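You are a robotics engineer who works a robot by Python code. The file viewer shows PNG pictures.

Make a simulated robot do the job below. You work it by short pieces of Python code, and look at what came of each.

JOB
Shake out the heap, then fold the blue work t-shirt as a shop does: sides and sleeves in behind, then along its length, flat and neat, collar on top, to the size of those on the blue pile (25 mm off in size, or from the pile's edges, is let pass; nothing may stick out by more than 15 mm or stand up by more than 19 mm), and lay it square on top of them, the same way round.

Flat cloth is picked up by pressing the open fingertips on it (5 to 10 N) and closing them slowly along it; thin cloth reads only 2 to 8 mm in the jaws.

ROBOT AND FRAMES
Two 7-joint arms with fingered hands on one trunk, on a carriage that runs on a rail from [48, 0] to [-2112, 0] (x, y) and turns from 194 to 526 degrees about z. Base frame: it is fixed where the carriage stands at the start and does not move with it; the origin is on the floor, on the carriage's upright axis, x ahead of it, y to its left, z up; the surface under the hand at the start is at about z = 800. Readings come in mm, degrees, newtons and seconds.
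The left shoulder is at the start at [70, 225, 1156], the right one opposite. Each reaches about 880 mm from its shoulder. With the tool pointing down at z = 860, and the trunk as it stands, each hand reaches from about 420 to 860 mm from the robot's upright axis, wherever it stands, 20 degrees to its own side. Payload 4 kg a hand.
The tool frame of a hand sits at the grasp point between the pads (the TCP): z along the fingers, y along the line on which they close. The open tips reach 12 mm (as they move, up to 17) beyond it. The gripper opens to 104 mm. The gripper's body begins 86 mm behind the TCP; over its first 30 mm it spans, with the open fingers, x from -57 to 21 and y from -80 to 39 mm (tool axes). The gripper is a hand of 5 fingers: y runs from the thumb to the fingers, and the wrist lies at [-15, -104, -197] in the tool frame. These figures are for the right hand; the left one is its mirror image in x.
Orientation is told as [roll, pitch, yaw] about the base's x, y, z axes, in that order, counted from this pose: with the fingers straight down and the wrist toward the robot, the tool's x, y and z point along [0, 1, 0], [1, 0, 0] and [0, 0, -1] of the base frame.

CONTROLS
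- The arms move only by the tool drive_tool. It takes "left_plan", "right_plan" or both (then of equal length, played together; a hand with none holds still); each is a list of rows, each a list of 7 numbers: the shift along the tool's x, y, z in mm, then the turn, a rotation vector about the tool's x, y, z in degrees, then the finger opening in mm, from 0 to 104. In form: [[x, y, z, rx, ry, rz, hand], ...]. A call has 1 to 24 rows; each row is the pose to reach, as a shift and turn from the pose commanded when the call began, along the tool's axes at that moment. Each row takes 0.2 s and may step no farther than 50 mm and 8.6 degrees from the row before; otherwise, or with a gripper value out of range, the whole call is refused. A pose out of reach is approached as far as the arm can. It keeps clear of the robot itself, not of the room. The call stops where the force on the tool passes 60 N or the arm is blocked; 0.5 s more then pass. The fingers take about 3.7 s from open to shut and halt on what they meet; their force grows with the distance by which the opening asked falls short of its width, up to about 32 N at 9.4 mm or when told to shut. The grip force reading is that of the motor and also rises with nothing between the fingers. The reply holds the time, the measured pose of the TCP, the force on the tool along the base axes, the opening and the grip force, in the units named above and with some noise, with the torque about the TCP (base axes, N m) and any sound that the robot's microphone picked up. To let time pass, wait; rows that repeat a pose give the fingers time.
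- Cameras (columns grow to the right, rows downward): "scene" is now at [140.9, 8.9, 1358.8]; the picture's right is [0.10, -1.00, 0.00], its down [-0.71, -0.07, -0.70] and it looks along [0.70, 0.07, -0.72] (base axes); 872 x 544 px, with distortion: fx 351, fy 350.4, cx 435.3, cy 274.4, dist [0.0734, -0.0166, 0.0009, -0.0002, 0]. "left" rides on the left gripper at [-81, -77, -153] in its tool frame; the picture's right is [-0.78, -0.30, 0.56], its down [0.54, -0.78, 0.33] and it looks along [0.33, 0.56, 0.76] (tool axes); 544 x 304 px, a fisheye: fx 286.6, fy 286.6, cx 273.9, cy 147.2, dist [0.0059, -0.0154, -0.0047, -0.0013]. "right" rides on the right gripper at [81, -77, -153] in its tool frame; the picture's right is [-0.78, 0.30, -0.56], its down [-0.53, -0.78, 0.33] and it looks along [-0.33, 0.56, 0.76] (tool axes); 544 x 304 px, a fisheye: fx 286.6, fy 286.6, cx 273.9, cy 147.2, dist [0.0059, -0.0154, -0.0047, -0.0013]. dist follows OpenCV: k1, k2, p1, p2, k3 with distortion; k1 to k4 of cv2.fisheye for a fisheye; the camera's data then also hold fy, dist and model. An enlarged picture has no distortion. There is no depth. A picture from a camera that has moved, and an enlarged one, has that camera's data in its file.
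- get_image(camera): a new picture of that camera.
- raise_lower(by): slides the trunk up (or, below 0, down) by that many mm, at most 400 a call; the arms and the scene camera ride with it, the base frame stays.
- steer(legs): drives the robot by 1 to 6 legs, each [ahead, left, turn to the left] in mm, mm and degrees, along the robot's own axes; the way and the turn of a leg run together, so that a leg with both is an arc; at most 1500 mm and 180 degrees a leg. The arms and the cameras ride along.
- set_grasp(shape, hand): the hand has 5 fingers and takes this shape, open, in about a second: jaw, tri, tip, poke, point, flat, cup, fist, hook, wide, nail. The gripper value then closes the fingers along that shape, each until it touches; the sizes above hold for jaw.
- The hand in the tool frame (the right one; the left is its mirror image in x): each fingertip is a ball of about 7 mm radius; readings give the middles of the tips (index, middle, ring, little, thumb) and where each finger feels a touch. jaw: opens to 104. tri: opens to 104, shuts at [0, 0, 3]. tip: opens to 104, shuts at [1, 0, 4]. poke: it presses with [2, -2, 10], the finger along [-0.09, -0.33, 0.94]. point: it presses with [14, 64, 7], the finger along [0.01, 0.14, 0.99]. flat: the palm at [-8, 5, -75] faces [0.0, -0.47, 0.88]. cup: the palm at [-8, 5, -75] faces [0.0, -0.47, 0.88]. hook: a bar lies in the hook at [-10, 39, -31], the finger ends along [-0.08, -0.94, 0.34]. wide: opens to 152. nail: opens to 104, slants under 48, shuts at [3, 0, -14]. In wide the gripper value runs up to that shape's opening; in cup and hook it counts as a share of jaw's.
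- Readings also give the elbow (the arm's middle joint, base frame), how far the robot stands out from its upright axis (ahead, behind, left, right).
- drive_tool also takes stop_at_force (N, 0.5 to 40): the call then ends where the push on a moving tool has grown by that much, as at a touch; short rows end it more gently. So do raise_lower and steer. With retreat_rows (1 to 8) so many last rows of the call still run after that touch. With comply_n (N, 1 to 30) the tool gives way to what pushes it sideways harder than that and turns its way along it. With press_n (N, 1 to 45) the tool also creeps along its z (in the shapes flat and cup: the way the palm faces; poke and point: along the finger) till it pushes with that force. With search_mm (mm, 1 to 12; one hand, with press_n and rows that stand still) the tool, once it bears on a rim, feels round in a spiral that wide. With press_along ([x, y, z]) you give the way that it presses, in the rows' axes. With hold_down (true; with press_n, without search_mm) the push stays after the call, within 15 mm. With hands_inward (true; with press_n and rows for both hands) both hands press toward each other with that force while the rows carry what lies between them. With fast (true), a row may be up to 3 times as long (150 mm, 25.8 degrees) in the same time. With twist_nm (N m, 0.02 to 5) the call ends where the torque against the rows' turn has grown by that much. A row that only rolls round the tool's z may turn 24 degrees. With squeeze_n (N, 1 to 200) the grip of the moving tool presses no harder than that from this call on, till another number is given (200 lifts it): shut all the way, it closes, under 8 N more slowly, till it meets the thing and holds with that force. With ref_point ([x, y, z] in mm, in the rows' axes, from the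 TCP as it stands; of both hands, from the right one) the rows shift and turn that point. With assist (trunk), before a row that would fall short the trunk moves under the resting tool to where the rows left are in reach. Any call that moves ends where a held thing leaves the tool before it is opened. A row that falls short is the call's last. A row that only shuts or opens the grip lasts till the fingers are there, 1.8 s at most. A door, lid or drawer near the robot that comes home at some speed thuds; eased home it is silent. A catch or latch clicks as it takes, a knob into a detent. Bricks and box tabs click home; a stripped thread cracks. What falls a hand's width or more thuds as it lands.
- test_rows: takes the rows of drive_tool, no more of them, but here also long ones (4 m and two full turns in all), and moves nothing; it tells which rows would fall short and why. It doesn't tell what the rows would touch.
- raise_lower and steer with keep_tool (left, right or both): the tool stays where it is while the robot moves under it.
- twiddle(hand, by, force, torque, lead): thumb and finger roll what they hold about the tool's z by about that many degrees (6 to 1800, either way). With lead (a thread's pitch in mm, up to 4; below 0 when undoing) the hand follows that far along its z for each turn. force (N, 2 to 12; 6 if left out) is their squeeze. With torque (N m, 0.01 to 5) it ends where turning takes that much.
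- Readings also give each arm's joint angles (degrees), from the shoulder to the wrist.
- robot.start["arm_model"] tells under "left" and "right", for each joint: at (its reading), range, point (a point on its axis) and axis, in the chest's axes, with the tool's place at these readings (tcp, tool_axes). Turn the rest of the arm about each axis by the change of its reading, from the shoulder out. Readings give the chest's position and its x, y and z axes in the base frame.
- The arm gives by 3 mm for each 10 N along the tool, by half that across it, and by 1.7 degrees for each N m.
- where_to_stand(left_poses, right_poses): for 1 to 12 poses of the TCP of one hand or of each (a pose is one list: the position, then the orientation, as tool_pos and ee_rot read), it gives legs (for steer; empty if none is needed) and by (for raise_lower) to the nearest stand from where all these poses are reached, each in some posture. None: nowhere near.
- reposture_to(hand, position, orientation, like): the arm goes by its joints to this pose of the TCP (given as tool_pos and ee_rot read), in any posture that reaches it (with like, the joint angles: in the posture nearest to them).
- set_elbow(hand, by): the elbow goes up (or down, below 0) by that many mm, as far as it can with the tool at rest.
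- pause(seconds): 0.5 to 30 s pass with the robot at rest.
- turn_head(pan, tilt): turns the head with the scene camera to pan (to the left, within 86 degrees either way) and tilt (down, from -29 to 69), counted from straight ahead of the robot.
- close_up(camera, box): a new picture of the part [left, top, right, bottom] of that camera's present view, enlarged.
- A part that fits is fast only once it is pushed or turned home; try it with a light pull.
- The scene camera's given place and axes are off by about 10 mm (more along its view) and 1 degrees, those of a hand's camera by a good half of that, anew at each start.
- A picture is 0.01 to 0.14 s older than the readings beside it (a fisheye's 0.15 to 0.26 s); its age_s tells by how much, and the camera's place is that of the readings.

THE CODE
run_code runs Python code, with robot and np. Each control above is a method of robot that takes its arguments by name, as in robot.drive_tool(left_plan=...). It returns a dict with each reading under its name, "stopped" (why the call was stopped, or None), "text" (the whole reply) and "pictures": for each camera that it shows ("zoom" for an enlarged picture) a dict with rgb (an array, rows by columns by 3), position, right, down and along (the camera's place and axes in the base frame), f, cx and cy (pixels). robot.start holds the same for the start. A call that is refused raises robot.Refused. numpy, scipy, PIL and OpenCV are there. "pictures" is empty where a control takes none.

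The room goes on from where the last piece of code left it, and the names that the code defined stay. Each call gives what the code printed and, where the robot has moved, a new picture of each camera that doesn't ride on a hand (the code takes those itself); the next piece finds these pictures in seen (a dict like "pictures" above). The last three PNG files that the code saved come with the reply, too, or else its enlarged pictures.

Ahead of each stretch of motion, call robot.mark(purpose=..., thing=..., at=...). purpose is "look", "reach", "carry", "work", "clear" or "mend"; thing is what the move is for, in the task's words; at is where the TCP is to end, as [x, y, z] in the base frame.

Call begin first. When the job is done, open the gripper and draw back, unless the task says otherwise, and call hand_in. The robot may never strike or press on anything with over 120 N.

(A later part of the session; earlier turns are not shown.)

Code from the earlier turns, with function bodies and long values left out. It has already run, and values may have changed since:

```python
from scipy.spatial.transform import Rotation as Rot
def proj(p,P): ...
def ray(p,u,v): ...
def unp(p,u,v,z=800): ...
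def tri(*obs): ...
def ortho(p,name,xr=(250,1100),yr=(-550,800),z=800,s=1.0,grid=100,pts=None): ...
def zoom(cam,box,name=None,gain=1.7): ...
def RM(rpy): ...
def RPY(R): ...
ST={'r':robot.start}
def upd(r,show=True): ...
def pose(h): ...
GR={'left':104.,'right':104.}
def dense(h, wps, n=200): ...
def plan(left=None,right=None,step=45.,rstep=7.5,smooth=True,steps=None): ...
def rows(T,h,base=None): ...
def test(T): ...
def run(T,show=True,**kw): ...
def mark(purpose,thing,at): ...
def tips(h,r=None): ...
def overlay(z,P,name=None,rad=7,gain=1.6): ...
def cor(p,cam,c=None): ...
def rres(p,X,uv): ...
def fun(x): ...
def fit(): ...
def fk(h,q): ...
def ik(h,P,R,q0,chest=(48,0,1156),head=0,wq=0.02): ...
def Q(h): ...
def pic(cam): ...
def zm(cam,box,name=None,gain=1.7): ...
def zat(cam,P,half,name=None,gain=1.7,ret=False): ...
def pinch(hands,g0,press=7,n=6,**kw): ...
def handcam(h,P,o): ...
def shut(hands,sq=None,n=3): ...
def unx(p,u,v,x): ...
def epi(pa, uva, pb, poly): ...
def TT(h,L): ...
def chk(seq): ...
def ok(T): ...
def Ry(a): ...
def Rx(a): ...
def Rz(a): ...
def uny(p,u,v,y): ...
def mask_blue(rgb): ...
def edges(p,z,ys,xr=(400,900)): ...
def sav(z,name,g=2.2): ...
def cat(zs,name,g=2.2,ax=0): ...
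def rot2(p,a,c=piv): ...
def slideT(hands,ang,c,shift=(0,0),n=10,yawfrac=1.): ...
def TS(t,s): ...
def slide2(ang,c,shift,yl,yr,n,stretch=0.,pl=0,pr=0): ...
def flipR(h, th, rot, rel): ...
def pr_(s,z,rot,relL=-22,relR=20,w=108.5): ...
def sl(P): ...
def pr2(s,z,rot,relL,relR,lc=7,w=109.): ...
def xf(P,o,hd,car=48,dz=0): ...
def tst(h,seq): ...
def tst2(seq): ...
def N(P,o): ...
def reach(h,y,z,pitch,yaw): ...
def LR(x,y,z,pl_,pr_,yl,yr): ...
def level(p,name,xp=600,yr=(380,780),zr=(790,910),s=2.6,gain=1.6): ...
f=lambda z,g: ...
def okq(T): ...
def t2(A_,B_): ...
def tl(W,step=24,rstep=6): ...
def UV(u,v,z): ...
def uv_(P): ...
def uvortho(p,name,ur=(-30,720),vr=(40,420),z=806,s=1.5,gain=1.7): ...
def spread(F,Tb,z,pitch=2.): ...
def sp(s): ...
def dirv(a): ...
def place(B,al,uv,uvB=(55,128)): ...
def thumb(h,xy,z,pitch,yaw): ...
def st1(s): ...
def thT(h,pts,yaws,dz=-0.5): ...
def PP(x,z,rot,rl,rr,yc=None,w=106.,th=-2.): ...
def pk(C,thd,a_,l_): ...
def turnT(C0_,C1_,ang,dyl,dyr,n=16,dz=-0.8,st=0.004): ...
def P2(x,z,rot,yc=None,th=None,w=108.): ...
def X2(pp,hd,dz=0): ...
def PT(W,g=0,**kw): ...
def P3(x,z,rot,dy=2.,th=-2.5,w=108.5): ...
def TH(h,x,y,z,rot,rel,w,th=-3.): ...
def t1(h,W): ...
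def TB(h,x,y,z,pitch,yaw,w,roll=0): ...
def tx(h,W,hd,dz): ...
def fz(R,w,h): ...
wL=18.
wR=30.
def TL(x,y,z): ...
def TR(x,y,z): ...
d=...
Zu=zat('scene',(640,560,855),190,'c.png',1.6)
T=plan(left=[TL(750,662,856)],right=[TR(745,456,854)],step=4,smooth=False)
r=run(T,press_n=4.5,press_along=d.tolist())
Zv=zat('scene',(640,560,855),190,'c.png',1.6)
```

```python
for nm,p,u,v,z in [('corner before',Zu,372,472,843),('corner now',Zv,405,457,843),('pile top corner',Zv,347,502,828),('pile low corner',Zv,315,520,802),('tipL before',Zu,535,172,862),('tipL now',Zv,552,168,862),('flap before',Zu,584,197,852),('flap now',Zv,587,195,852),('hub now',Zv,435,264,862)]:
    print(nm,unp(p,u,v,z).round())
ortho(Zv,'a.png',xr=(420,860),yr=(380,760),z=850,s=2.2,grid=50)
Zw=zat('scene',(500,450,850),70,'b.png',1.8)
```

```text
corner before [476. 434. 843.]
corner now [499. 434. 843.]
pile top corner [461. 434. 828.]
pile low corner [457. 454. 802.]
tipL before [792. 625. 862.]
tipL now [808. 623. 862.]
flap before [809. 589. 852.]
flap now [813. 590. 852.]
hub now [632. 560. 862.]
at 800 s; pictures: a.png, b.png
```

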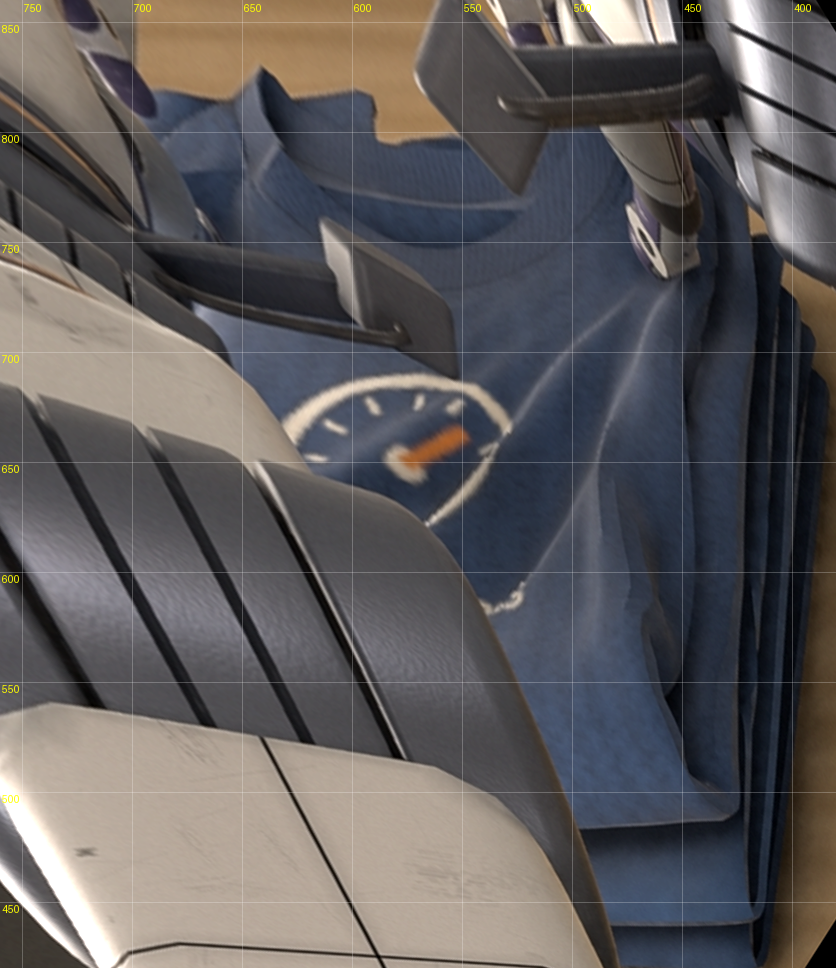

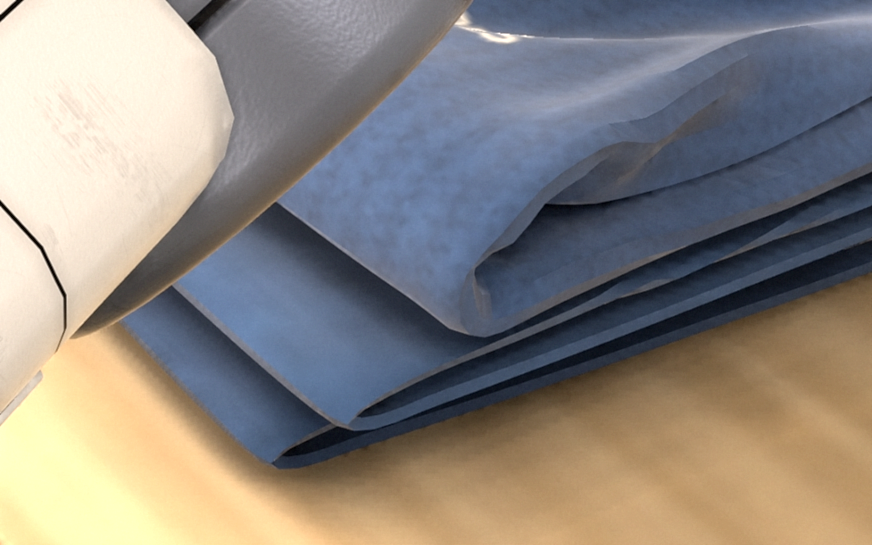

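```python
mark('clear','blue work t-shirt',TL(735,662,900)[0])
T=plan(left=[TL(746,662,857),TL(744,662,872),TL(730,662,905)],right=[TR(737,455,854),TR(735,455,870),TR(722,450,905)],steps=[4,8,20],smooth=False)
r=run(T)
Zv=zat('scene',(640,560,855),190,'c.png',1.6)
Zw=zat('scene',(500,450,850),70,'b.png',1.8)
```

```text
t 802.3 stopped: None
  left [744.0, 663.2, 914.2] [20.9, -40.7, 8.0] F [0.2, -0.2, -0.3] w 20.2 g 0.0 q [105.8, -2.0, 138.8, 45.4, -30.4, -25.0, -129.0] el [338.0, 356.0, 1078.0]
  right [743.1, 455.6, 916.8] [24.7, -36.0, 24.6] F [0.2, 0.6, -0.9] w 31.9 g 0.1 q [88.6, -8.5, -87.5, 38.8, 28.9, -27.3, 81.1] el [477.0, 0.0, 993.0]
at 802 s; pictures: scene, c.png, b.png
```

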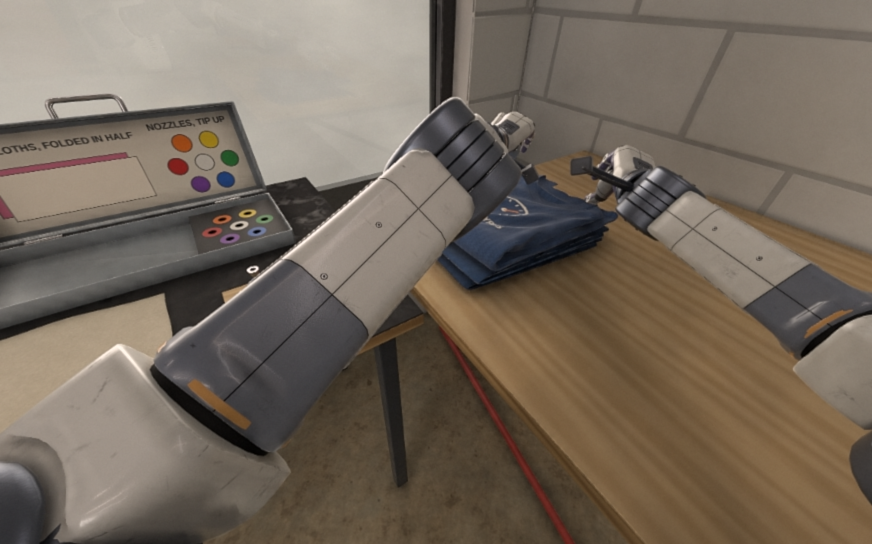

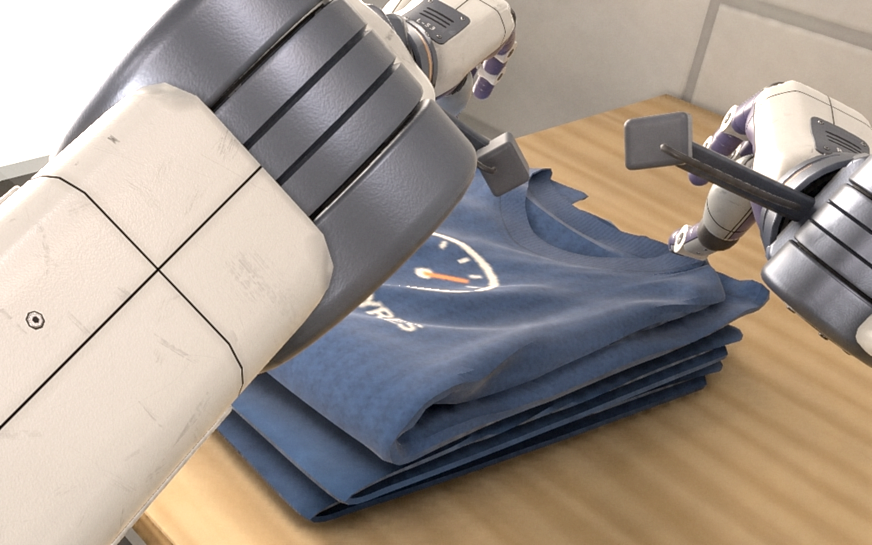

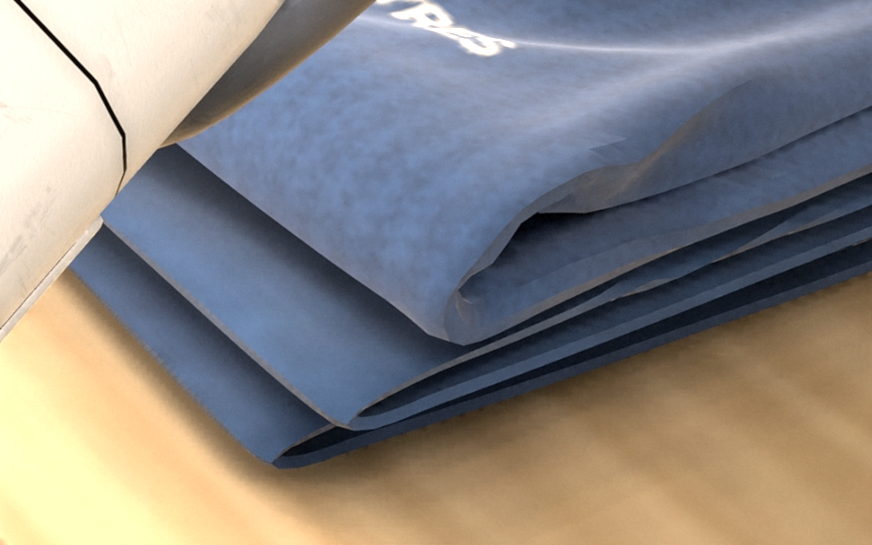

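```python
mark('clear','blue work t-shirt',(520,690,1040))
upd(robot.raise_lower(by=150),False)
T=plan(left=[((520,690,1040),(0,-12,10),40)],right=[((640,320,1000),(0,-22,55),40)],step=45,rstep=7.5)
if ok(T): run(T)
Zt=zat('scene',(630,560,855),200,'a.png',1.6)
ortho(Zt,'b.png',xr=(420,860),yr=(380,760),z=858,s=2.2,grid=50)
El=zat('left',(640,560,855),230,'c.png',1.6)
```

```text
t 806.6 stopped: None
  left [520.3, 689.9, 1040.4] [-0.2, -12.4, 10.1] F [0.3, -0.1, -0.5] w 39.5 g 0.0 q [119.1, 4.7, 125.8, 69.1, -79.7, -60.5, -91.0] el [294.0, 384.0, 1305.0]
  right [640.6, 319.1, 1001.3] [-0.2, -22.0, 55.3] F [0.7, 0.8, -1.1] w 40.6 g 0.0 q [97.2, 17.7, -101.1, 86.6, 47.9, -38.6, 61.2] el [527.0, -146.0, 1189.0]
at 807 s; pictures: scene, a.png, b.png, c.png
```

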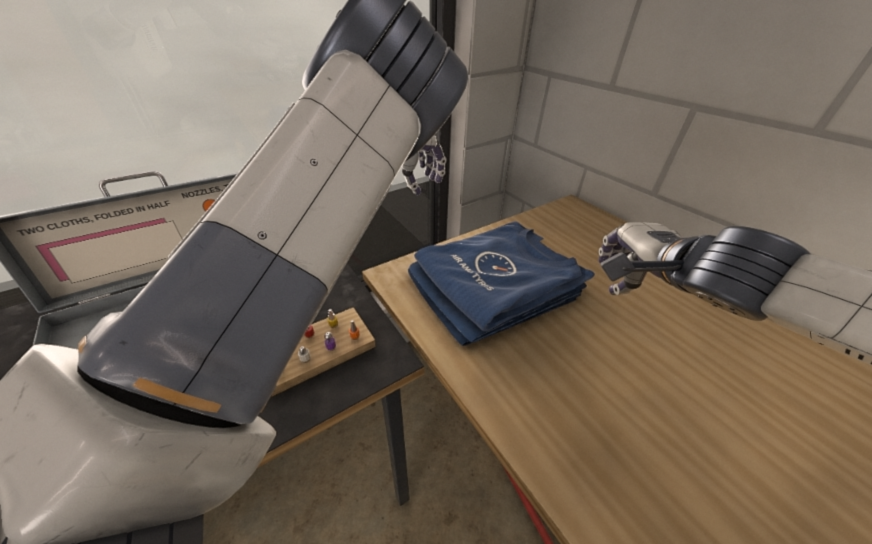

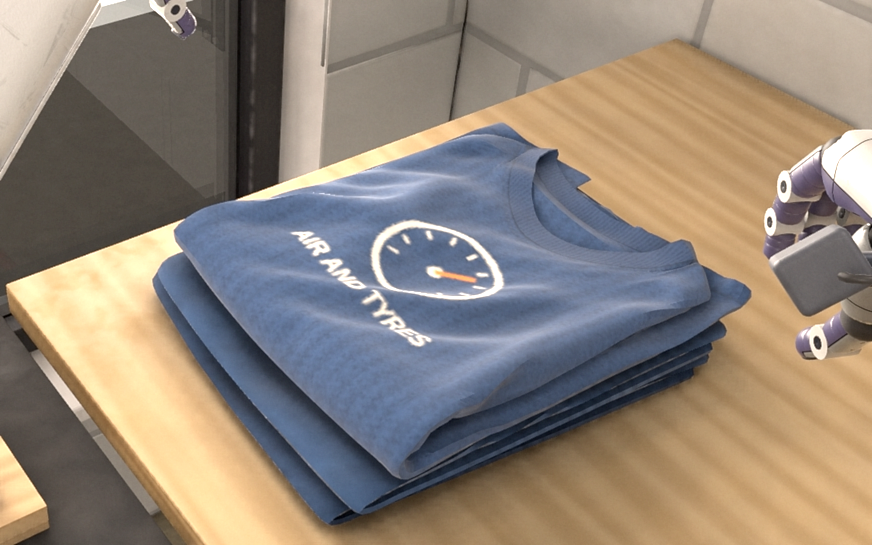

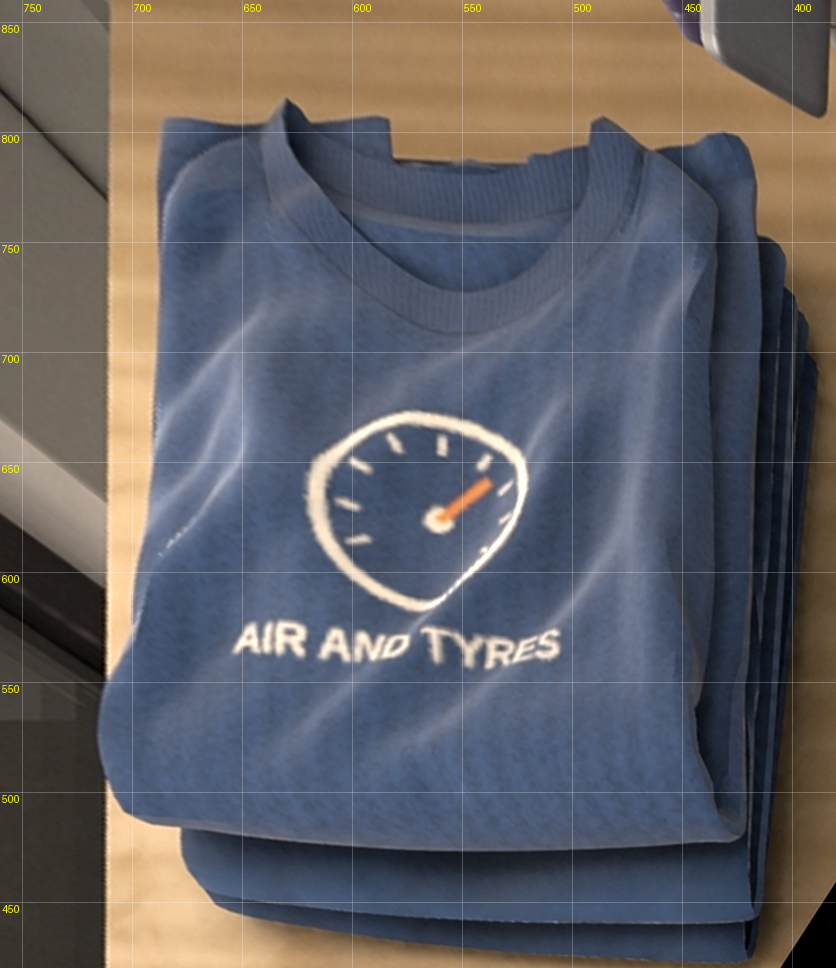

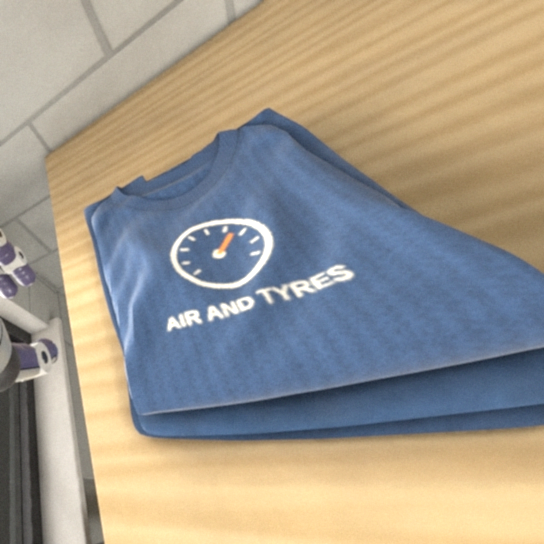

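```python
Cr=zat('right',(620,540,855),190,'a.png',1.9)
Cr2=zat('right',(520,500,855),90,'b.png',1.9)
El2=zat('left',(520,620,855),110,'c.png',1.6)
print(Cr['position'],El2['position'],Zt['position'])
```

```text
[ 501.3   263.13 1111.  ] [ 425.21  595.05 1172.66] [ 155.84  109.78 1367.87]
at 807 s; pictures: a.png, b.png, c.png
```

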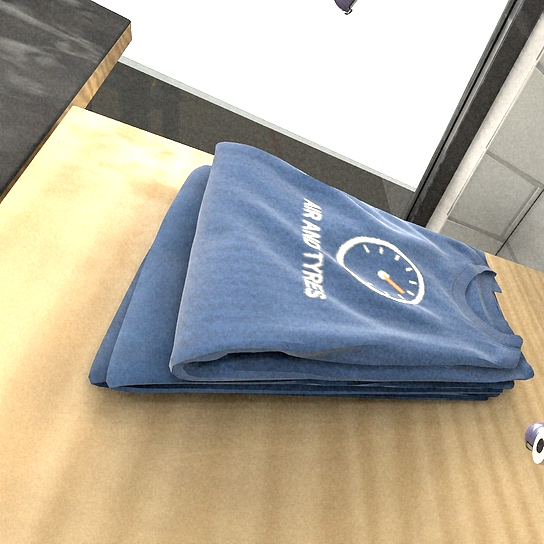

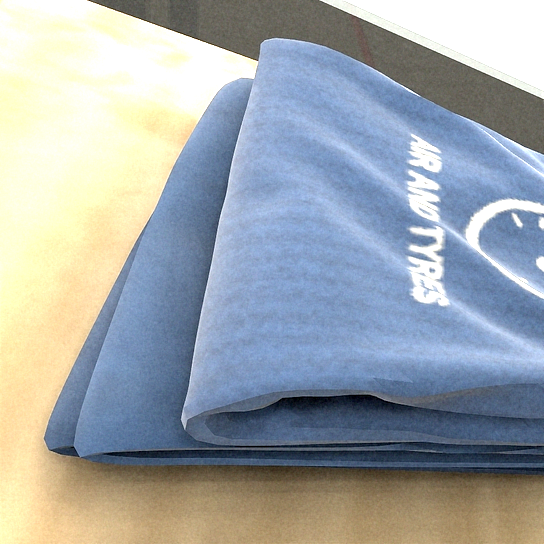

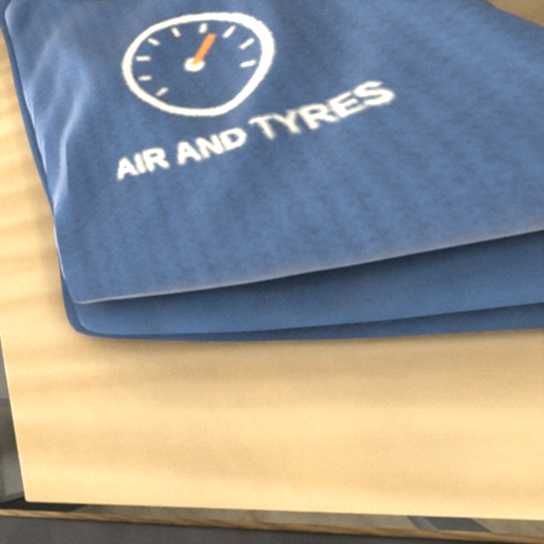

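```python
for nm,o in [('hub',[(Zt,435,271),(Cr,384,276),(El2,194,64)]),('A',[(Zt,292,237),(El2,118,178),(Cr2,411,140)]),('S',[(Zt,420,348),(El2,392,100),(Cr2,422,305)]),('NL',[(Zt,175,233),(El2,80,301),(Cr2,262,42)]),('NR',[(Zt,400,465),(Cr2,182,422)]),('pileNR',[(Zt,364,514),(Cr2,78,458)]),('pilelowNR',[(Zt,331,524),(Cr2,48,450)]),('looptop',[(Zt,432,432),(Cr2,280,397)]),('tipL',[(Zt,557,150),(Cr,496,275)]),('hemR',[(Zt,751,292),(Cr,536,372)])]:
    X,e=tri(*o); print(nm,X.round(),e)
for z in (830,840,850,860):
    print(z,'fold mid',unp(El2,300,272,z).round(),unp(El2,540,232,z).round(),'pile',unp(El2,300,326,z).round(),unp(El2,540,303,z).round())
```

```text
hub [626. 561. 855.] [1.7, 1.9, 0.7]
A [553. 638. 868.] [0.8, 3.0, 3.5]
S [553. 495. 868.] [1.7, 0.8, 1.4]
NL [484. 687. 867.] [1.5, 2.3, 3.1]
NR [483. 428. 861.] [2.3, 2.3]
pileNR [460. 429. 832.] [1.1, 1.1]
pilelowNR [450. 445. 811.] [1.6, 1.6]
looptop [507. 429. 875.] [1.5, 1.5]
tipL [821. 634. 851.] [1.7, 1.7]
hemR [821. 436. 842.] [2.6, 2.6]
830 fold mid [487. 571. 830.] [486. 477. 830.] pile [461. 584. 830.] [458. 496. 830.]
840 fold mid [485. 571. 840.] [484. 481. 840.] pile [460. 584. 840.] [457. 499. 840.]
850 fold mid [483. 572. 850.] [482. 484. 850.] pile [459. 585. 850.] [456. 502. 850.]
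860 fold mid [482. 573. 860.] [481. 488. 860.] pile [458. 585. 860.] [456. 505. 860.]
at 807 s; pictures: none, as the robot has not moved
```

```python
mark('reach','blue work t-shirt',(540,520,900))
r=upd(robot.set_grasp(shape='flat',hand='right'),False)
print(r['right_fingertips'],r['right_gripper_width'])
nP=np.array([0,-0.47,0.88]); nP/=np.linalg.norm(nP); fP=np.array([0,0.88,0.47]); fP/=np.linalg.norm(fP)
for t in r['right_fingertips']:
    t=np.array(t)-np.array([-8,5,-75]); print(round(t[0],1),round(t@fP,1),round(t@nP,1))
def PP(h,x,y,z,pitch,yaw,roll=0,w=None):
    R=RM((roll,pitch,0)); R=Rot.from_euler('z',yaw,degrees=True).as_matrix()@R
    return (np.array([x,y,z],float)-R@np.array([-8 if h=='right' else 8,5,-75.]),R,ST['r'][h+'_gripper_width'] if w is None else w)
for yaw in (50,60,70,80):
  for y in (450,480):
    W=[PP('right',515,y,920,-28,yaw,w=100),PP('right',515,y,855,-28,yaw,w=100)]
    print(yaw,y,t1('right',W))
Cr=zat('right',(620,540,855),260,'a.png',1.7)
Zx=zat('scene',(700,330,1000),120,'b.png',1.5)
```

```text
[[11.4, 93.0, -20.6], [-11.6, 98.8, -12.1], [-31.8, 90.9, -17.2], [-54.1, 71.3, -31.1], [46.1, 53.2, -44.7]] 96.0
19.4 103.3 6.5
-3.6 112.4 11.3
-23.8 103.0 10.5
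-46.1 79.2 7.5
54.1 56.8 4.0
50 450 every row is in reach
50 480 right hand would fall short: row 21, 22, 23, 24 (row 21: the arm would meet the robot's body; short by 14.0 mm and 0.0 degrees; th
60 450 every row is in reach
60 480 right hand would fall short: row 24 (row 24: the arm would meet the robot's body; short by 11.0 mm and 0.0 degrees; the last pose 
70 450 every row is in reach
70 480 every row is in reach
80 450 every row is in reach
80 480 every row is in reach
at 808 s; pictures: scene, a.png, b.png
```

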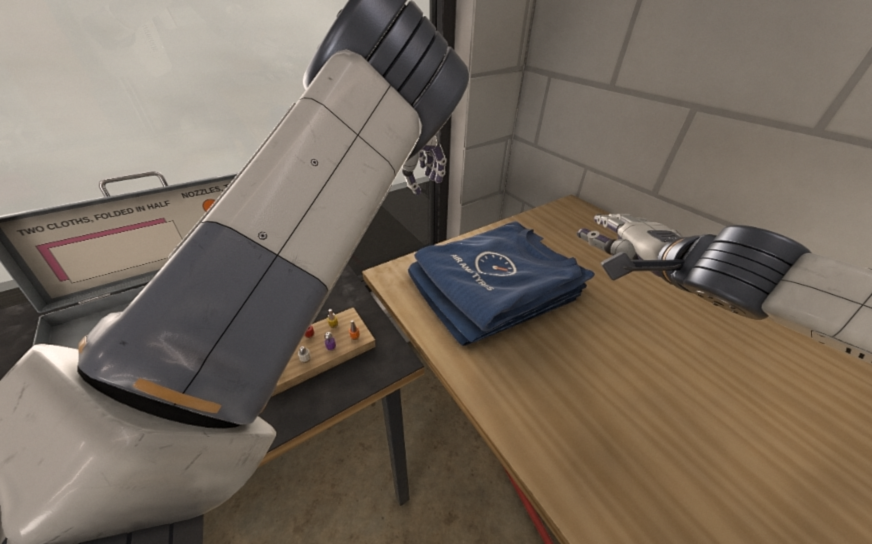

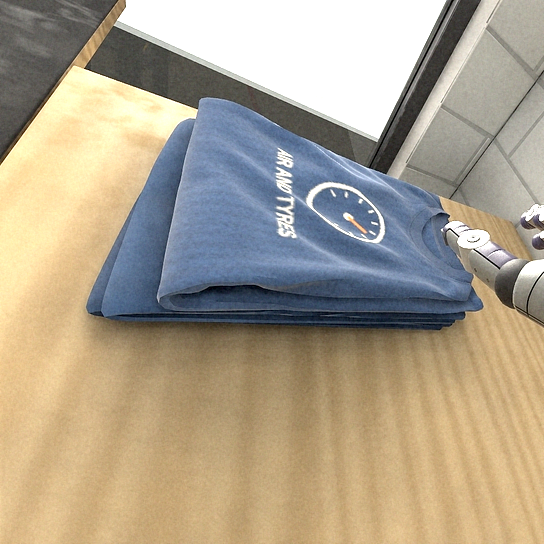

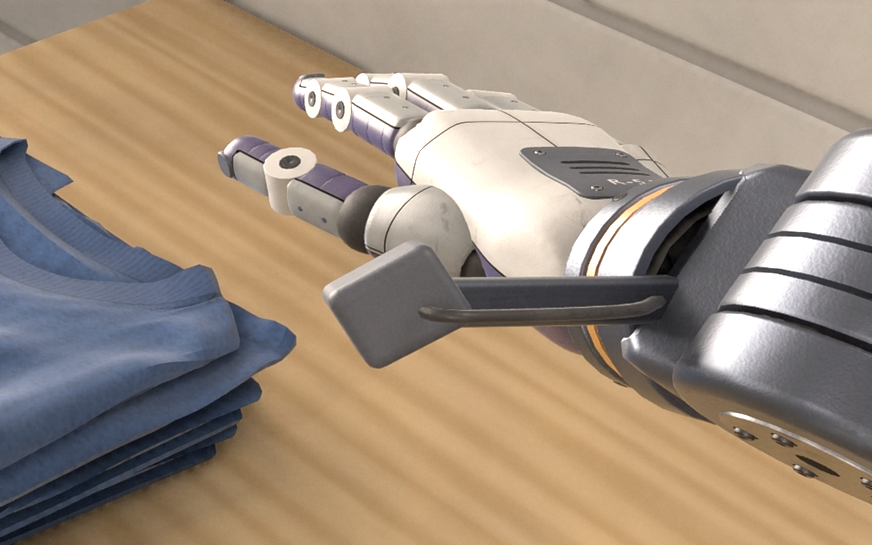

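```python
W=[PP('right',530,430,935,-31,80,w=104),PP('right',512,468,900,-33,85,w=104),PP('right',510,470,874,-33,85,w=104)]
print(t1('right',W))
ch=np.array(ST['r']['chest position'],float); chk([(ch,21.2,None,w) for w in W])
T=plan(right=W,steps=[40,25,10],rstep=7.5)
if ok(T):
    mark('reach','blue work t-shirt',W[-1][0]); run(T)
    print(tips('right').round())
    Zx=zat('scene',(560,520,855),150,'a.png',1.6); Cr=zat('right',(500,520,855),120,'b.png',1.7)
```

```text
every row is in reach
 r q[77, -3, -102, 63, 30, -11, 57] e0 el[486, -33, 1073] wr[510, 274, 983]
 r q[74, -12, -108, 47, 31, 2, 57] e0 el[451, 15, 1058] wr[505, 310, 943]
 r q[71, -15, -108, 42, 30, 4, 56] e0 el[438, 23, 1040] wr[503, 312, 917]
t 810.3 stopped: None
  left [520.1, 689.9, 1040.6] [-0.1, -12.4, 10.1] F [0.2, -0.2, -0.6] w 39.5 g 0.1 q [119.0, 4.6, 125.8, 69.2, -79.6, -60.5, -91.1] el [295.0, 384.0, 1305.0]
  right [504.9, 508.1, 808.3] [0.1, -33.0, 84.9] F [0.3, 0.9, -0.8] w 96.0 g 0.3 q [71.1, -15.1, -109.0, 41.2, 31.5, 4.7, 55.0] el [436.0, 24.0, 1041.0]
[[500. 575. 882.]
 [524. 586. 882.]
 [544. 575. 882.]
 [564. 548. 881.]
 [467. 533. 879.]]
at 811 s; pictures: scene, a.png, b.png
```

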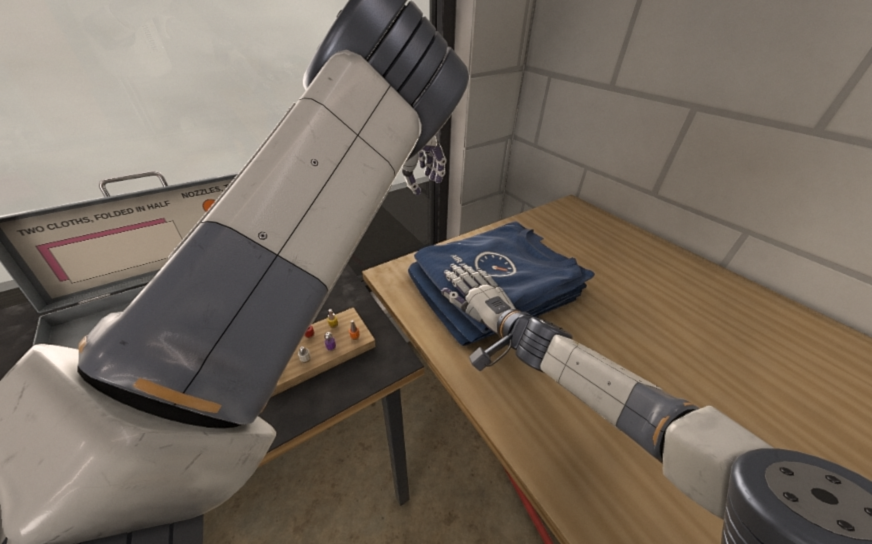

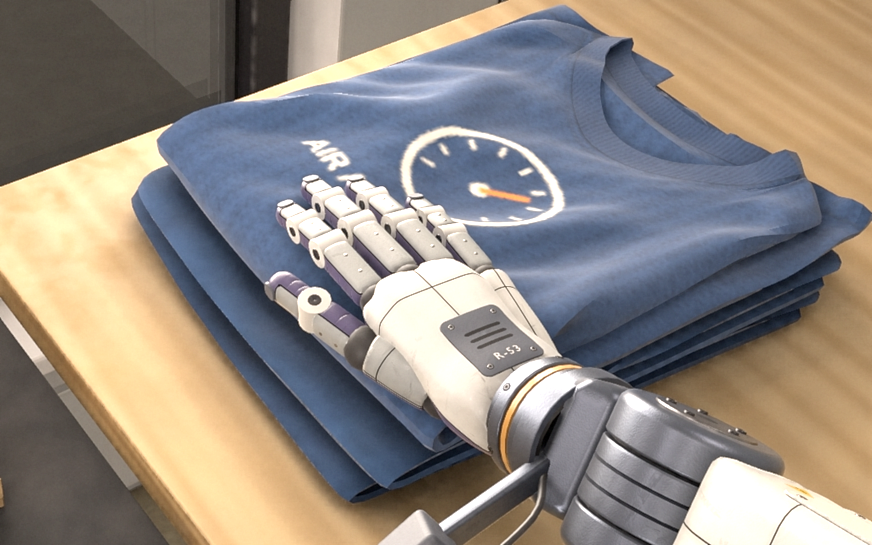

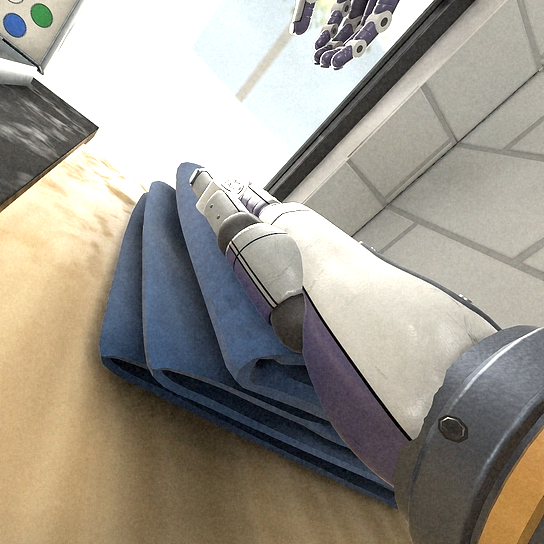

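```python
W=[PP('right',509,470,860,-28,85,w=104)]
mark('work','blue work t-shirt',W[-1][0])
run(plan(right=W,step=5,rstep=2),False); print(tips('right').round(),ST['r']['right_wrist_force'])
r=upd(robot.drive_tool(right_plan=[[0,0,0,0,0,0,104]]*8,press_n=9))
P,R=pose('right'); print('palm',(P+R@np.array([-8,5,-75.])).round(),tips('right').round()); print([l for l in r['text'].split('\n') if 'touch' in l or 'moment' in l])
Zx=zat('scene',(560,520,855),150,'a.png',1.6); Cr=zat('right',(500,520,855),120,'b.png',1.7); El=zat('left',(520,580,855),130,'c.png',1.6)
```

```text
[[499. 575. 861.]
 [523. 584. 861.]
 [544. 574. 861.]
 [564. 547. 862.]
 [467. 532. 861.]] [-0.1, 1.1, 2.7]
t 814.2 stopped: None
  left [519.2, 689.1, 1041.5] [-0.1, -12.5, 10.1] F [0.3, -0.2, -0.4] w 39.5 g 0.0 q [119.0, 4.6, 125.8, 69.2, -79.6, -60.5, -91.1] el [295.0, 384.0, 1305.0]
  right [503.5, 501.9, 788.1] [-0.5, -28.4, 85.2] F [-1.2, 1.2, 7.1] w 96.0 g 0.1 q [73.8, -18.1, -119.5, 38.4, 34.6, 5.4, 62.1] el [428.9, 38.0, 1054.0]
palm [508. 470. 857.] [[498. 575. 856.]
 [522. 584. 856.]
 [543. 574. 856.]
 [562. 547. 857.]
 [466. 532. 856.]]
['left_moment: [0.04, -0.04, 0.0]', 'right_moment: [0.01, -0.1, -0.02]']
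at 815 s; pictures: scene, a.png, b.png, c.png
```

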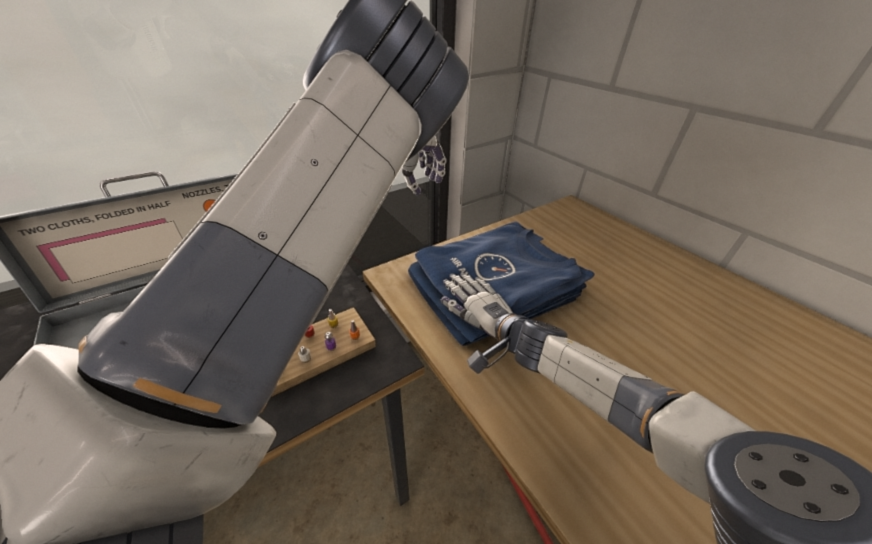

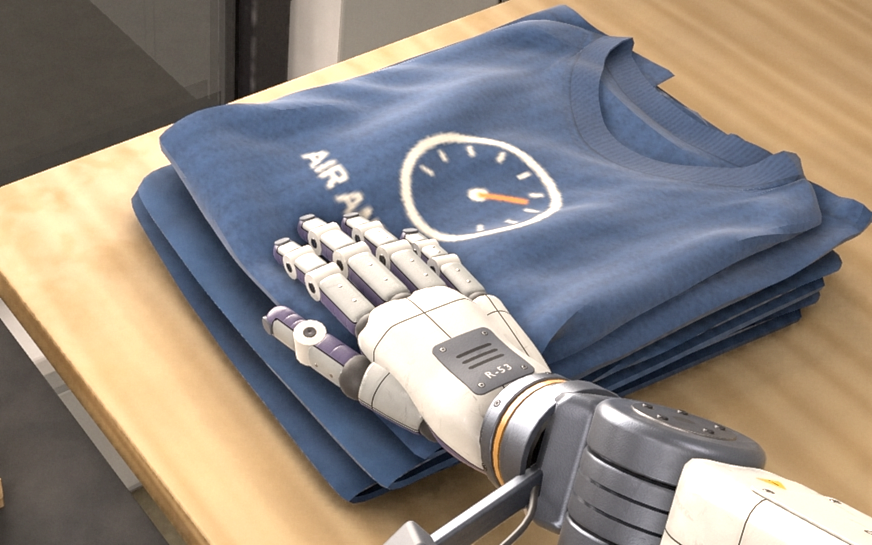

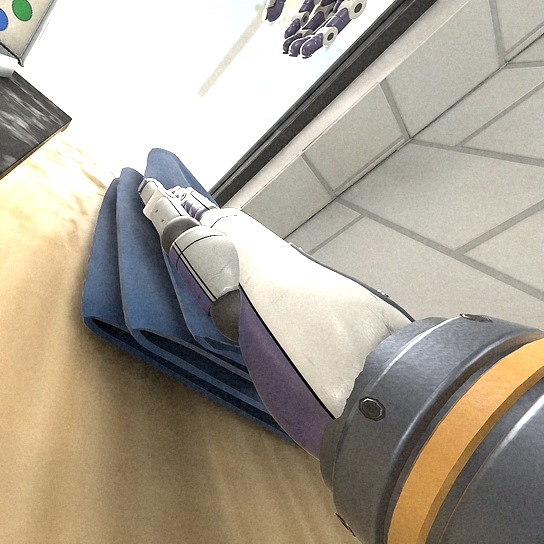

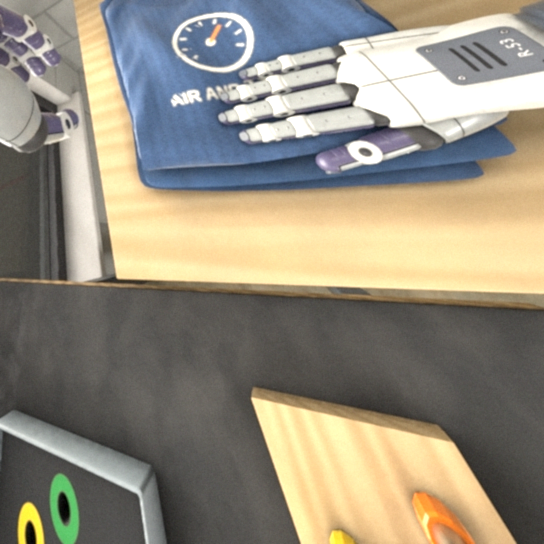

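```python
W=[PP('right',508,470,885,-28,85,w=104),PP('right',530,400,935,-26,80,w=104)]
mark('clear','blue work t-shirt',W[-1][0])
run(plan(right=W,steps=[12,35],rstep=6),False)
Zx=zat('scene',(560,520,855),150,'a.png',1.6); Cr=zat('right',(520,520,855),130,'b.png',1.7); El=zat('left',(520,580,855),130,'c.png',1.6)
```

```text
at 817 s; pictures: scene, a.png, b.png, c.png
```

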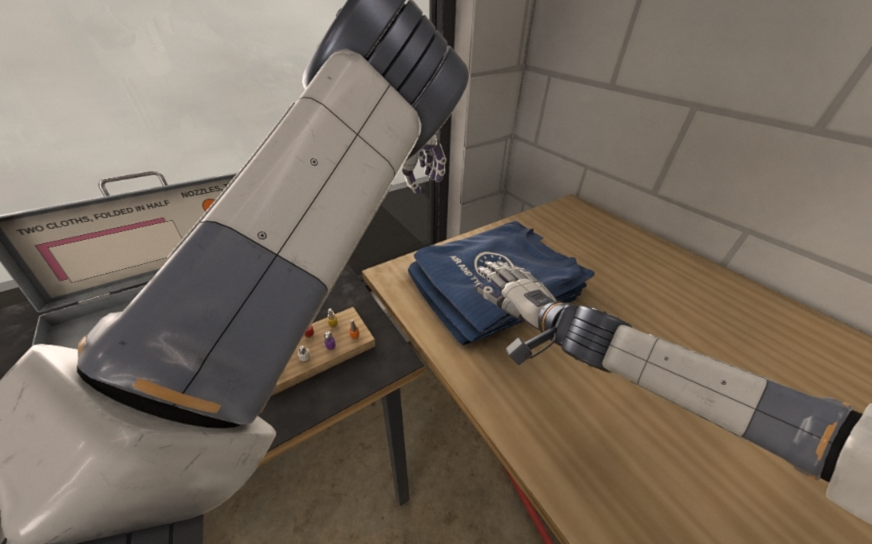

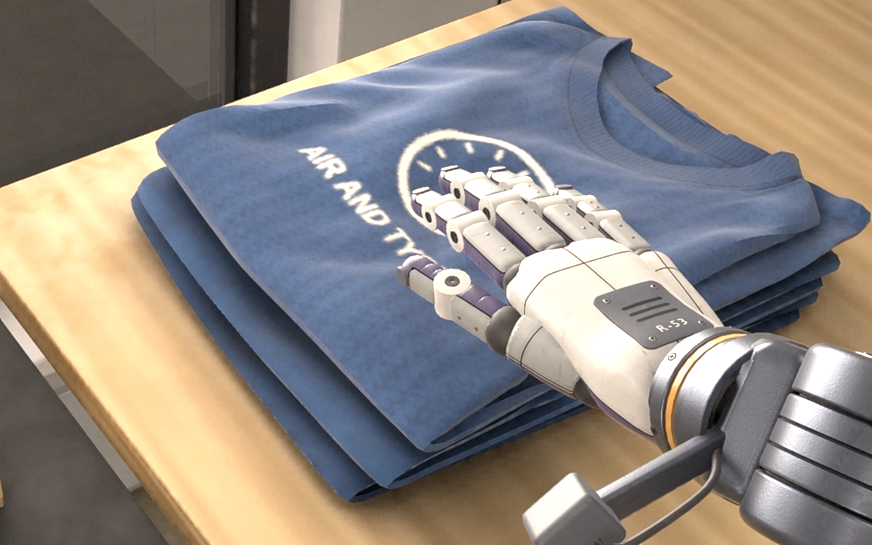

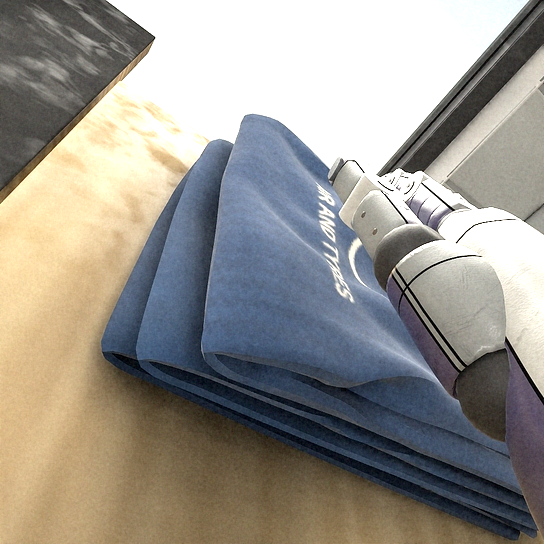

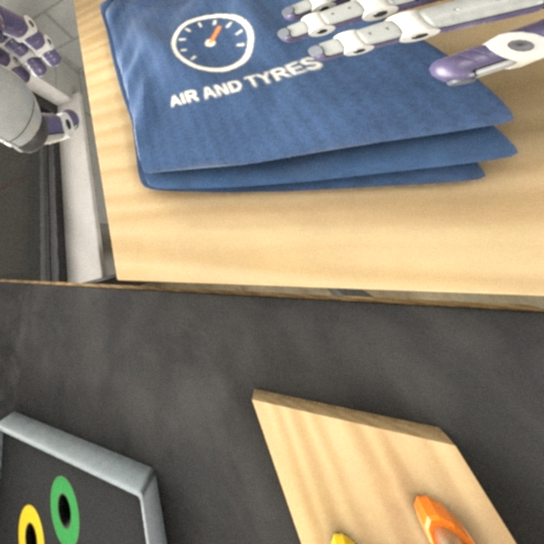

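```python
for nm,o in [('NR',[(Zx,424,450),(Cr,203,350),(El,512,120)]),('pileNR',[(Zx,388,490),(Cr,138,360),(El,516,153)]),('low',[(Zx,351,500),(Cr,103,352),(El,484,177)]),('NL',[(Zx,157,145),(Cr,245,116),(El,145,172)]),('A',[(Zx,300,155),(El,172,106)]),('pileNL',[(Zx,133,195),(El,147,186),(Cr,212,141)])]:
    X,e=tri(*o); print(nm,X.round(),e)
for z in (840,850,860): print(z,[unp(El,u,v,z).round().tolist() for u,v in((230,166),(320,153),(420,137))],'pile',[unp(El,u,v,830).round().tolist() for u,v in((230,187),(320,178),(420,167))])
for yaw in (0,15,30,45):
  for (x,y) in ((470,645),(500,640)):
    W=[PP('left',x,y,930,-24,yaw,w=40),PP('left',x,y,857,-27,yaw,w=40)]
    print(yaw,x,y,t1('left',W)); chk([(ch,21.2,w,None) for w in W[1:]])
```

```text
NR [478. 432. 848.] [0.8, 0.6, 0.3]
pileNR [461. 435. 826.] [0.8, 0.6, 0.4]
low [451. 451. 807.] [1.5, 0.6, 1.1]
NL [483. 691. 865.] [0.7, 1.7, 1.3]
A [550. 636. 866.] [1.1, 1.1]
pileNL [473. 706. 824.] [2.6, 2.6, 2.3]
840 [[480.0, 608.0, 840.0], [478.0, 535.0, 840.0], [478.0, 473.0, 840.0]] pile [[462.0, 617.0, 830.0], [460.0, 545.0, 830.0], [459.0, 484.0, 830.0]]
850 [[478.0, 607.0, 850.0], [477.0, 536.0, 850.0], [476.0, 477.0, 850.0]] pile [[462.0, 617.0, 830.0], [460.0, 545.0, 830.0], [459.0, 484.0, 830.0]]
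860 [[477.0, 607.0, 860.0], [475.0, 538.0, 860.0], [475.0, 481.0, 860.0]] pile [[462.0, 617.0, 830.0], [460.0, 545.0, 830.0], [459.0, 484.0, 830.0]]
0 470 645 every row is in reach
 l q[94, 14, 145, 72, -48, -71, -137] e0 el[301, 440, 1156] wr[317, 652, 916]
0 500 640 every row is in reach
 l q[93, 12, 146, 67, -47, -67, -135] e0 el[308, 431, 1150] wr[347, 647, 916]
15 470 645 every row is in reach
 l q[95, 7, 144, 80, -31, -64, -137] e0 el[323, 407, 1163] wr[320, 612, 916]
15 500 640 every row is in reach
 l q[94, 5, 144, 76, -30, -60, -135] e0 el[329, 396, 1157] wr[350, 607, 916]
30 470 645 every row is in reach
 l q[93, -2, 140, 85, -13, -57, -133] e0 el[345, 362, 1156] wr[334, 575, 916]
30 500 640 every row is in reach
 l q[92, -4, 139, 81, -12, -52, -131] e0 el[349, 350, 1150] wr[364, 570, 916]
45 470 645 every row is in reach
 l q[90, -11, 133, 87, 3, -45, -126] e0 el[361, 308, 1135] wr[357, 542, 916]
45 500 640 every row is in reach
 l q[88, -13, 131, 82, 5, -39, -124] e0 el[363, 296, 1126] wr[387, 537, 916]
at 817 s; pictures: scene
```

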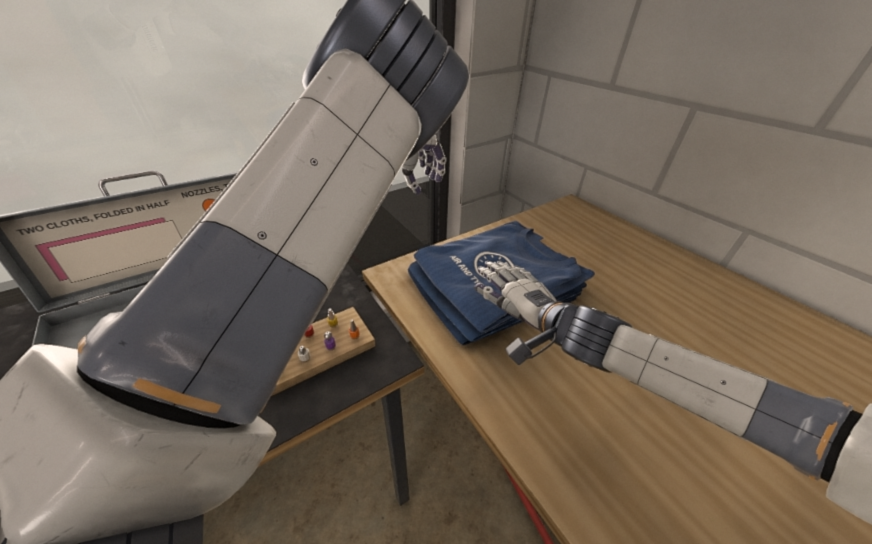

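```python
W=[PP('left',490,655,930,-24,15,w=96),PP('left',496,652,882,-27,15,w=96)]
mark('reach','blue work t-shirt',W[-1][0])
upd(robot.set_grasp(shape='flat',hand='left'),False); GR['left']=96
T=plan(left=W,steps=[40,18],rstep=7)
if ok(T):
    run(T); print(tips('left').round())
    Zx=zat('scene',(540,600,855),150,'a.png',1.6); Cr=zat('right',(500,620,860),110,'b.png',1.7); El=zat('left',(500,640,855),90,'c.png',1.6)
```

```text
t 819.7 stopped: None
  left [526.5, 652.8, 812.9] [0.2, -27.1, 15.1] F [-0.2, -0.1, -0.4] w 0.0 g 0.0 q [95.6, 4.5, 139.8, 77.5, -31.3, -61.9, -131.1] el [331.0, 393.0, 1168.0]
  right [528.6, 429.2, 860.0] [0.4, -25.9, 79.8] F [0.3, 0.7, -0.6] w 96.0 g 0.0 q [82.0, 1.4, -107.3, 70.4, 37.6, -13.2, 55.4] el [501.0, -54.0, 1097.0]
[[602. 661. 878.]
 [606. 684. 877.]
 [592. 704. 878.]
 [562. 719. 880.]
 [565. 621. 880.]]
at 820 s; pictures: scene, a.png, b.png, c.png
```

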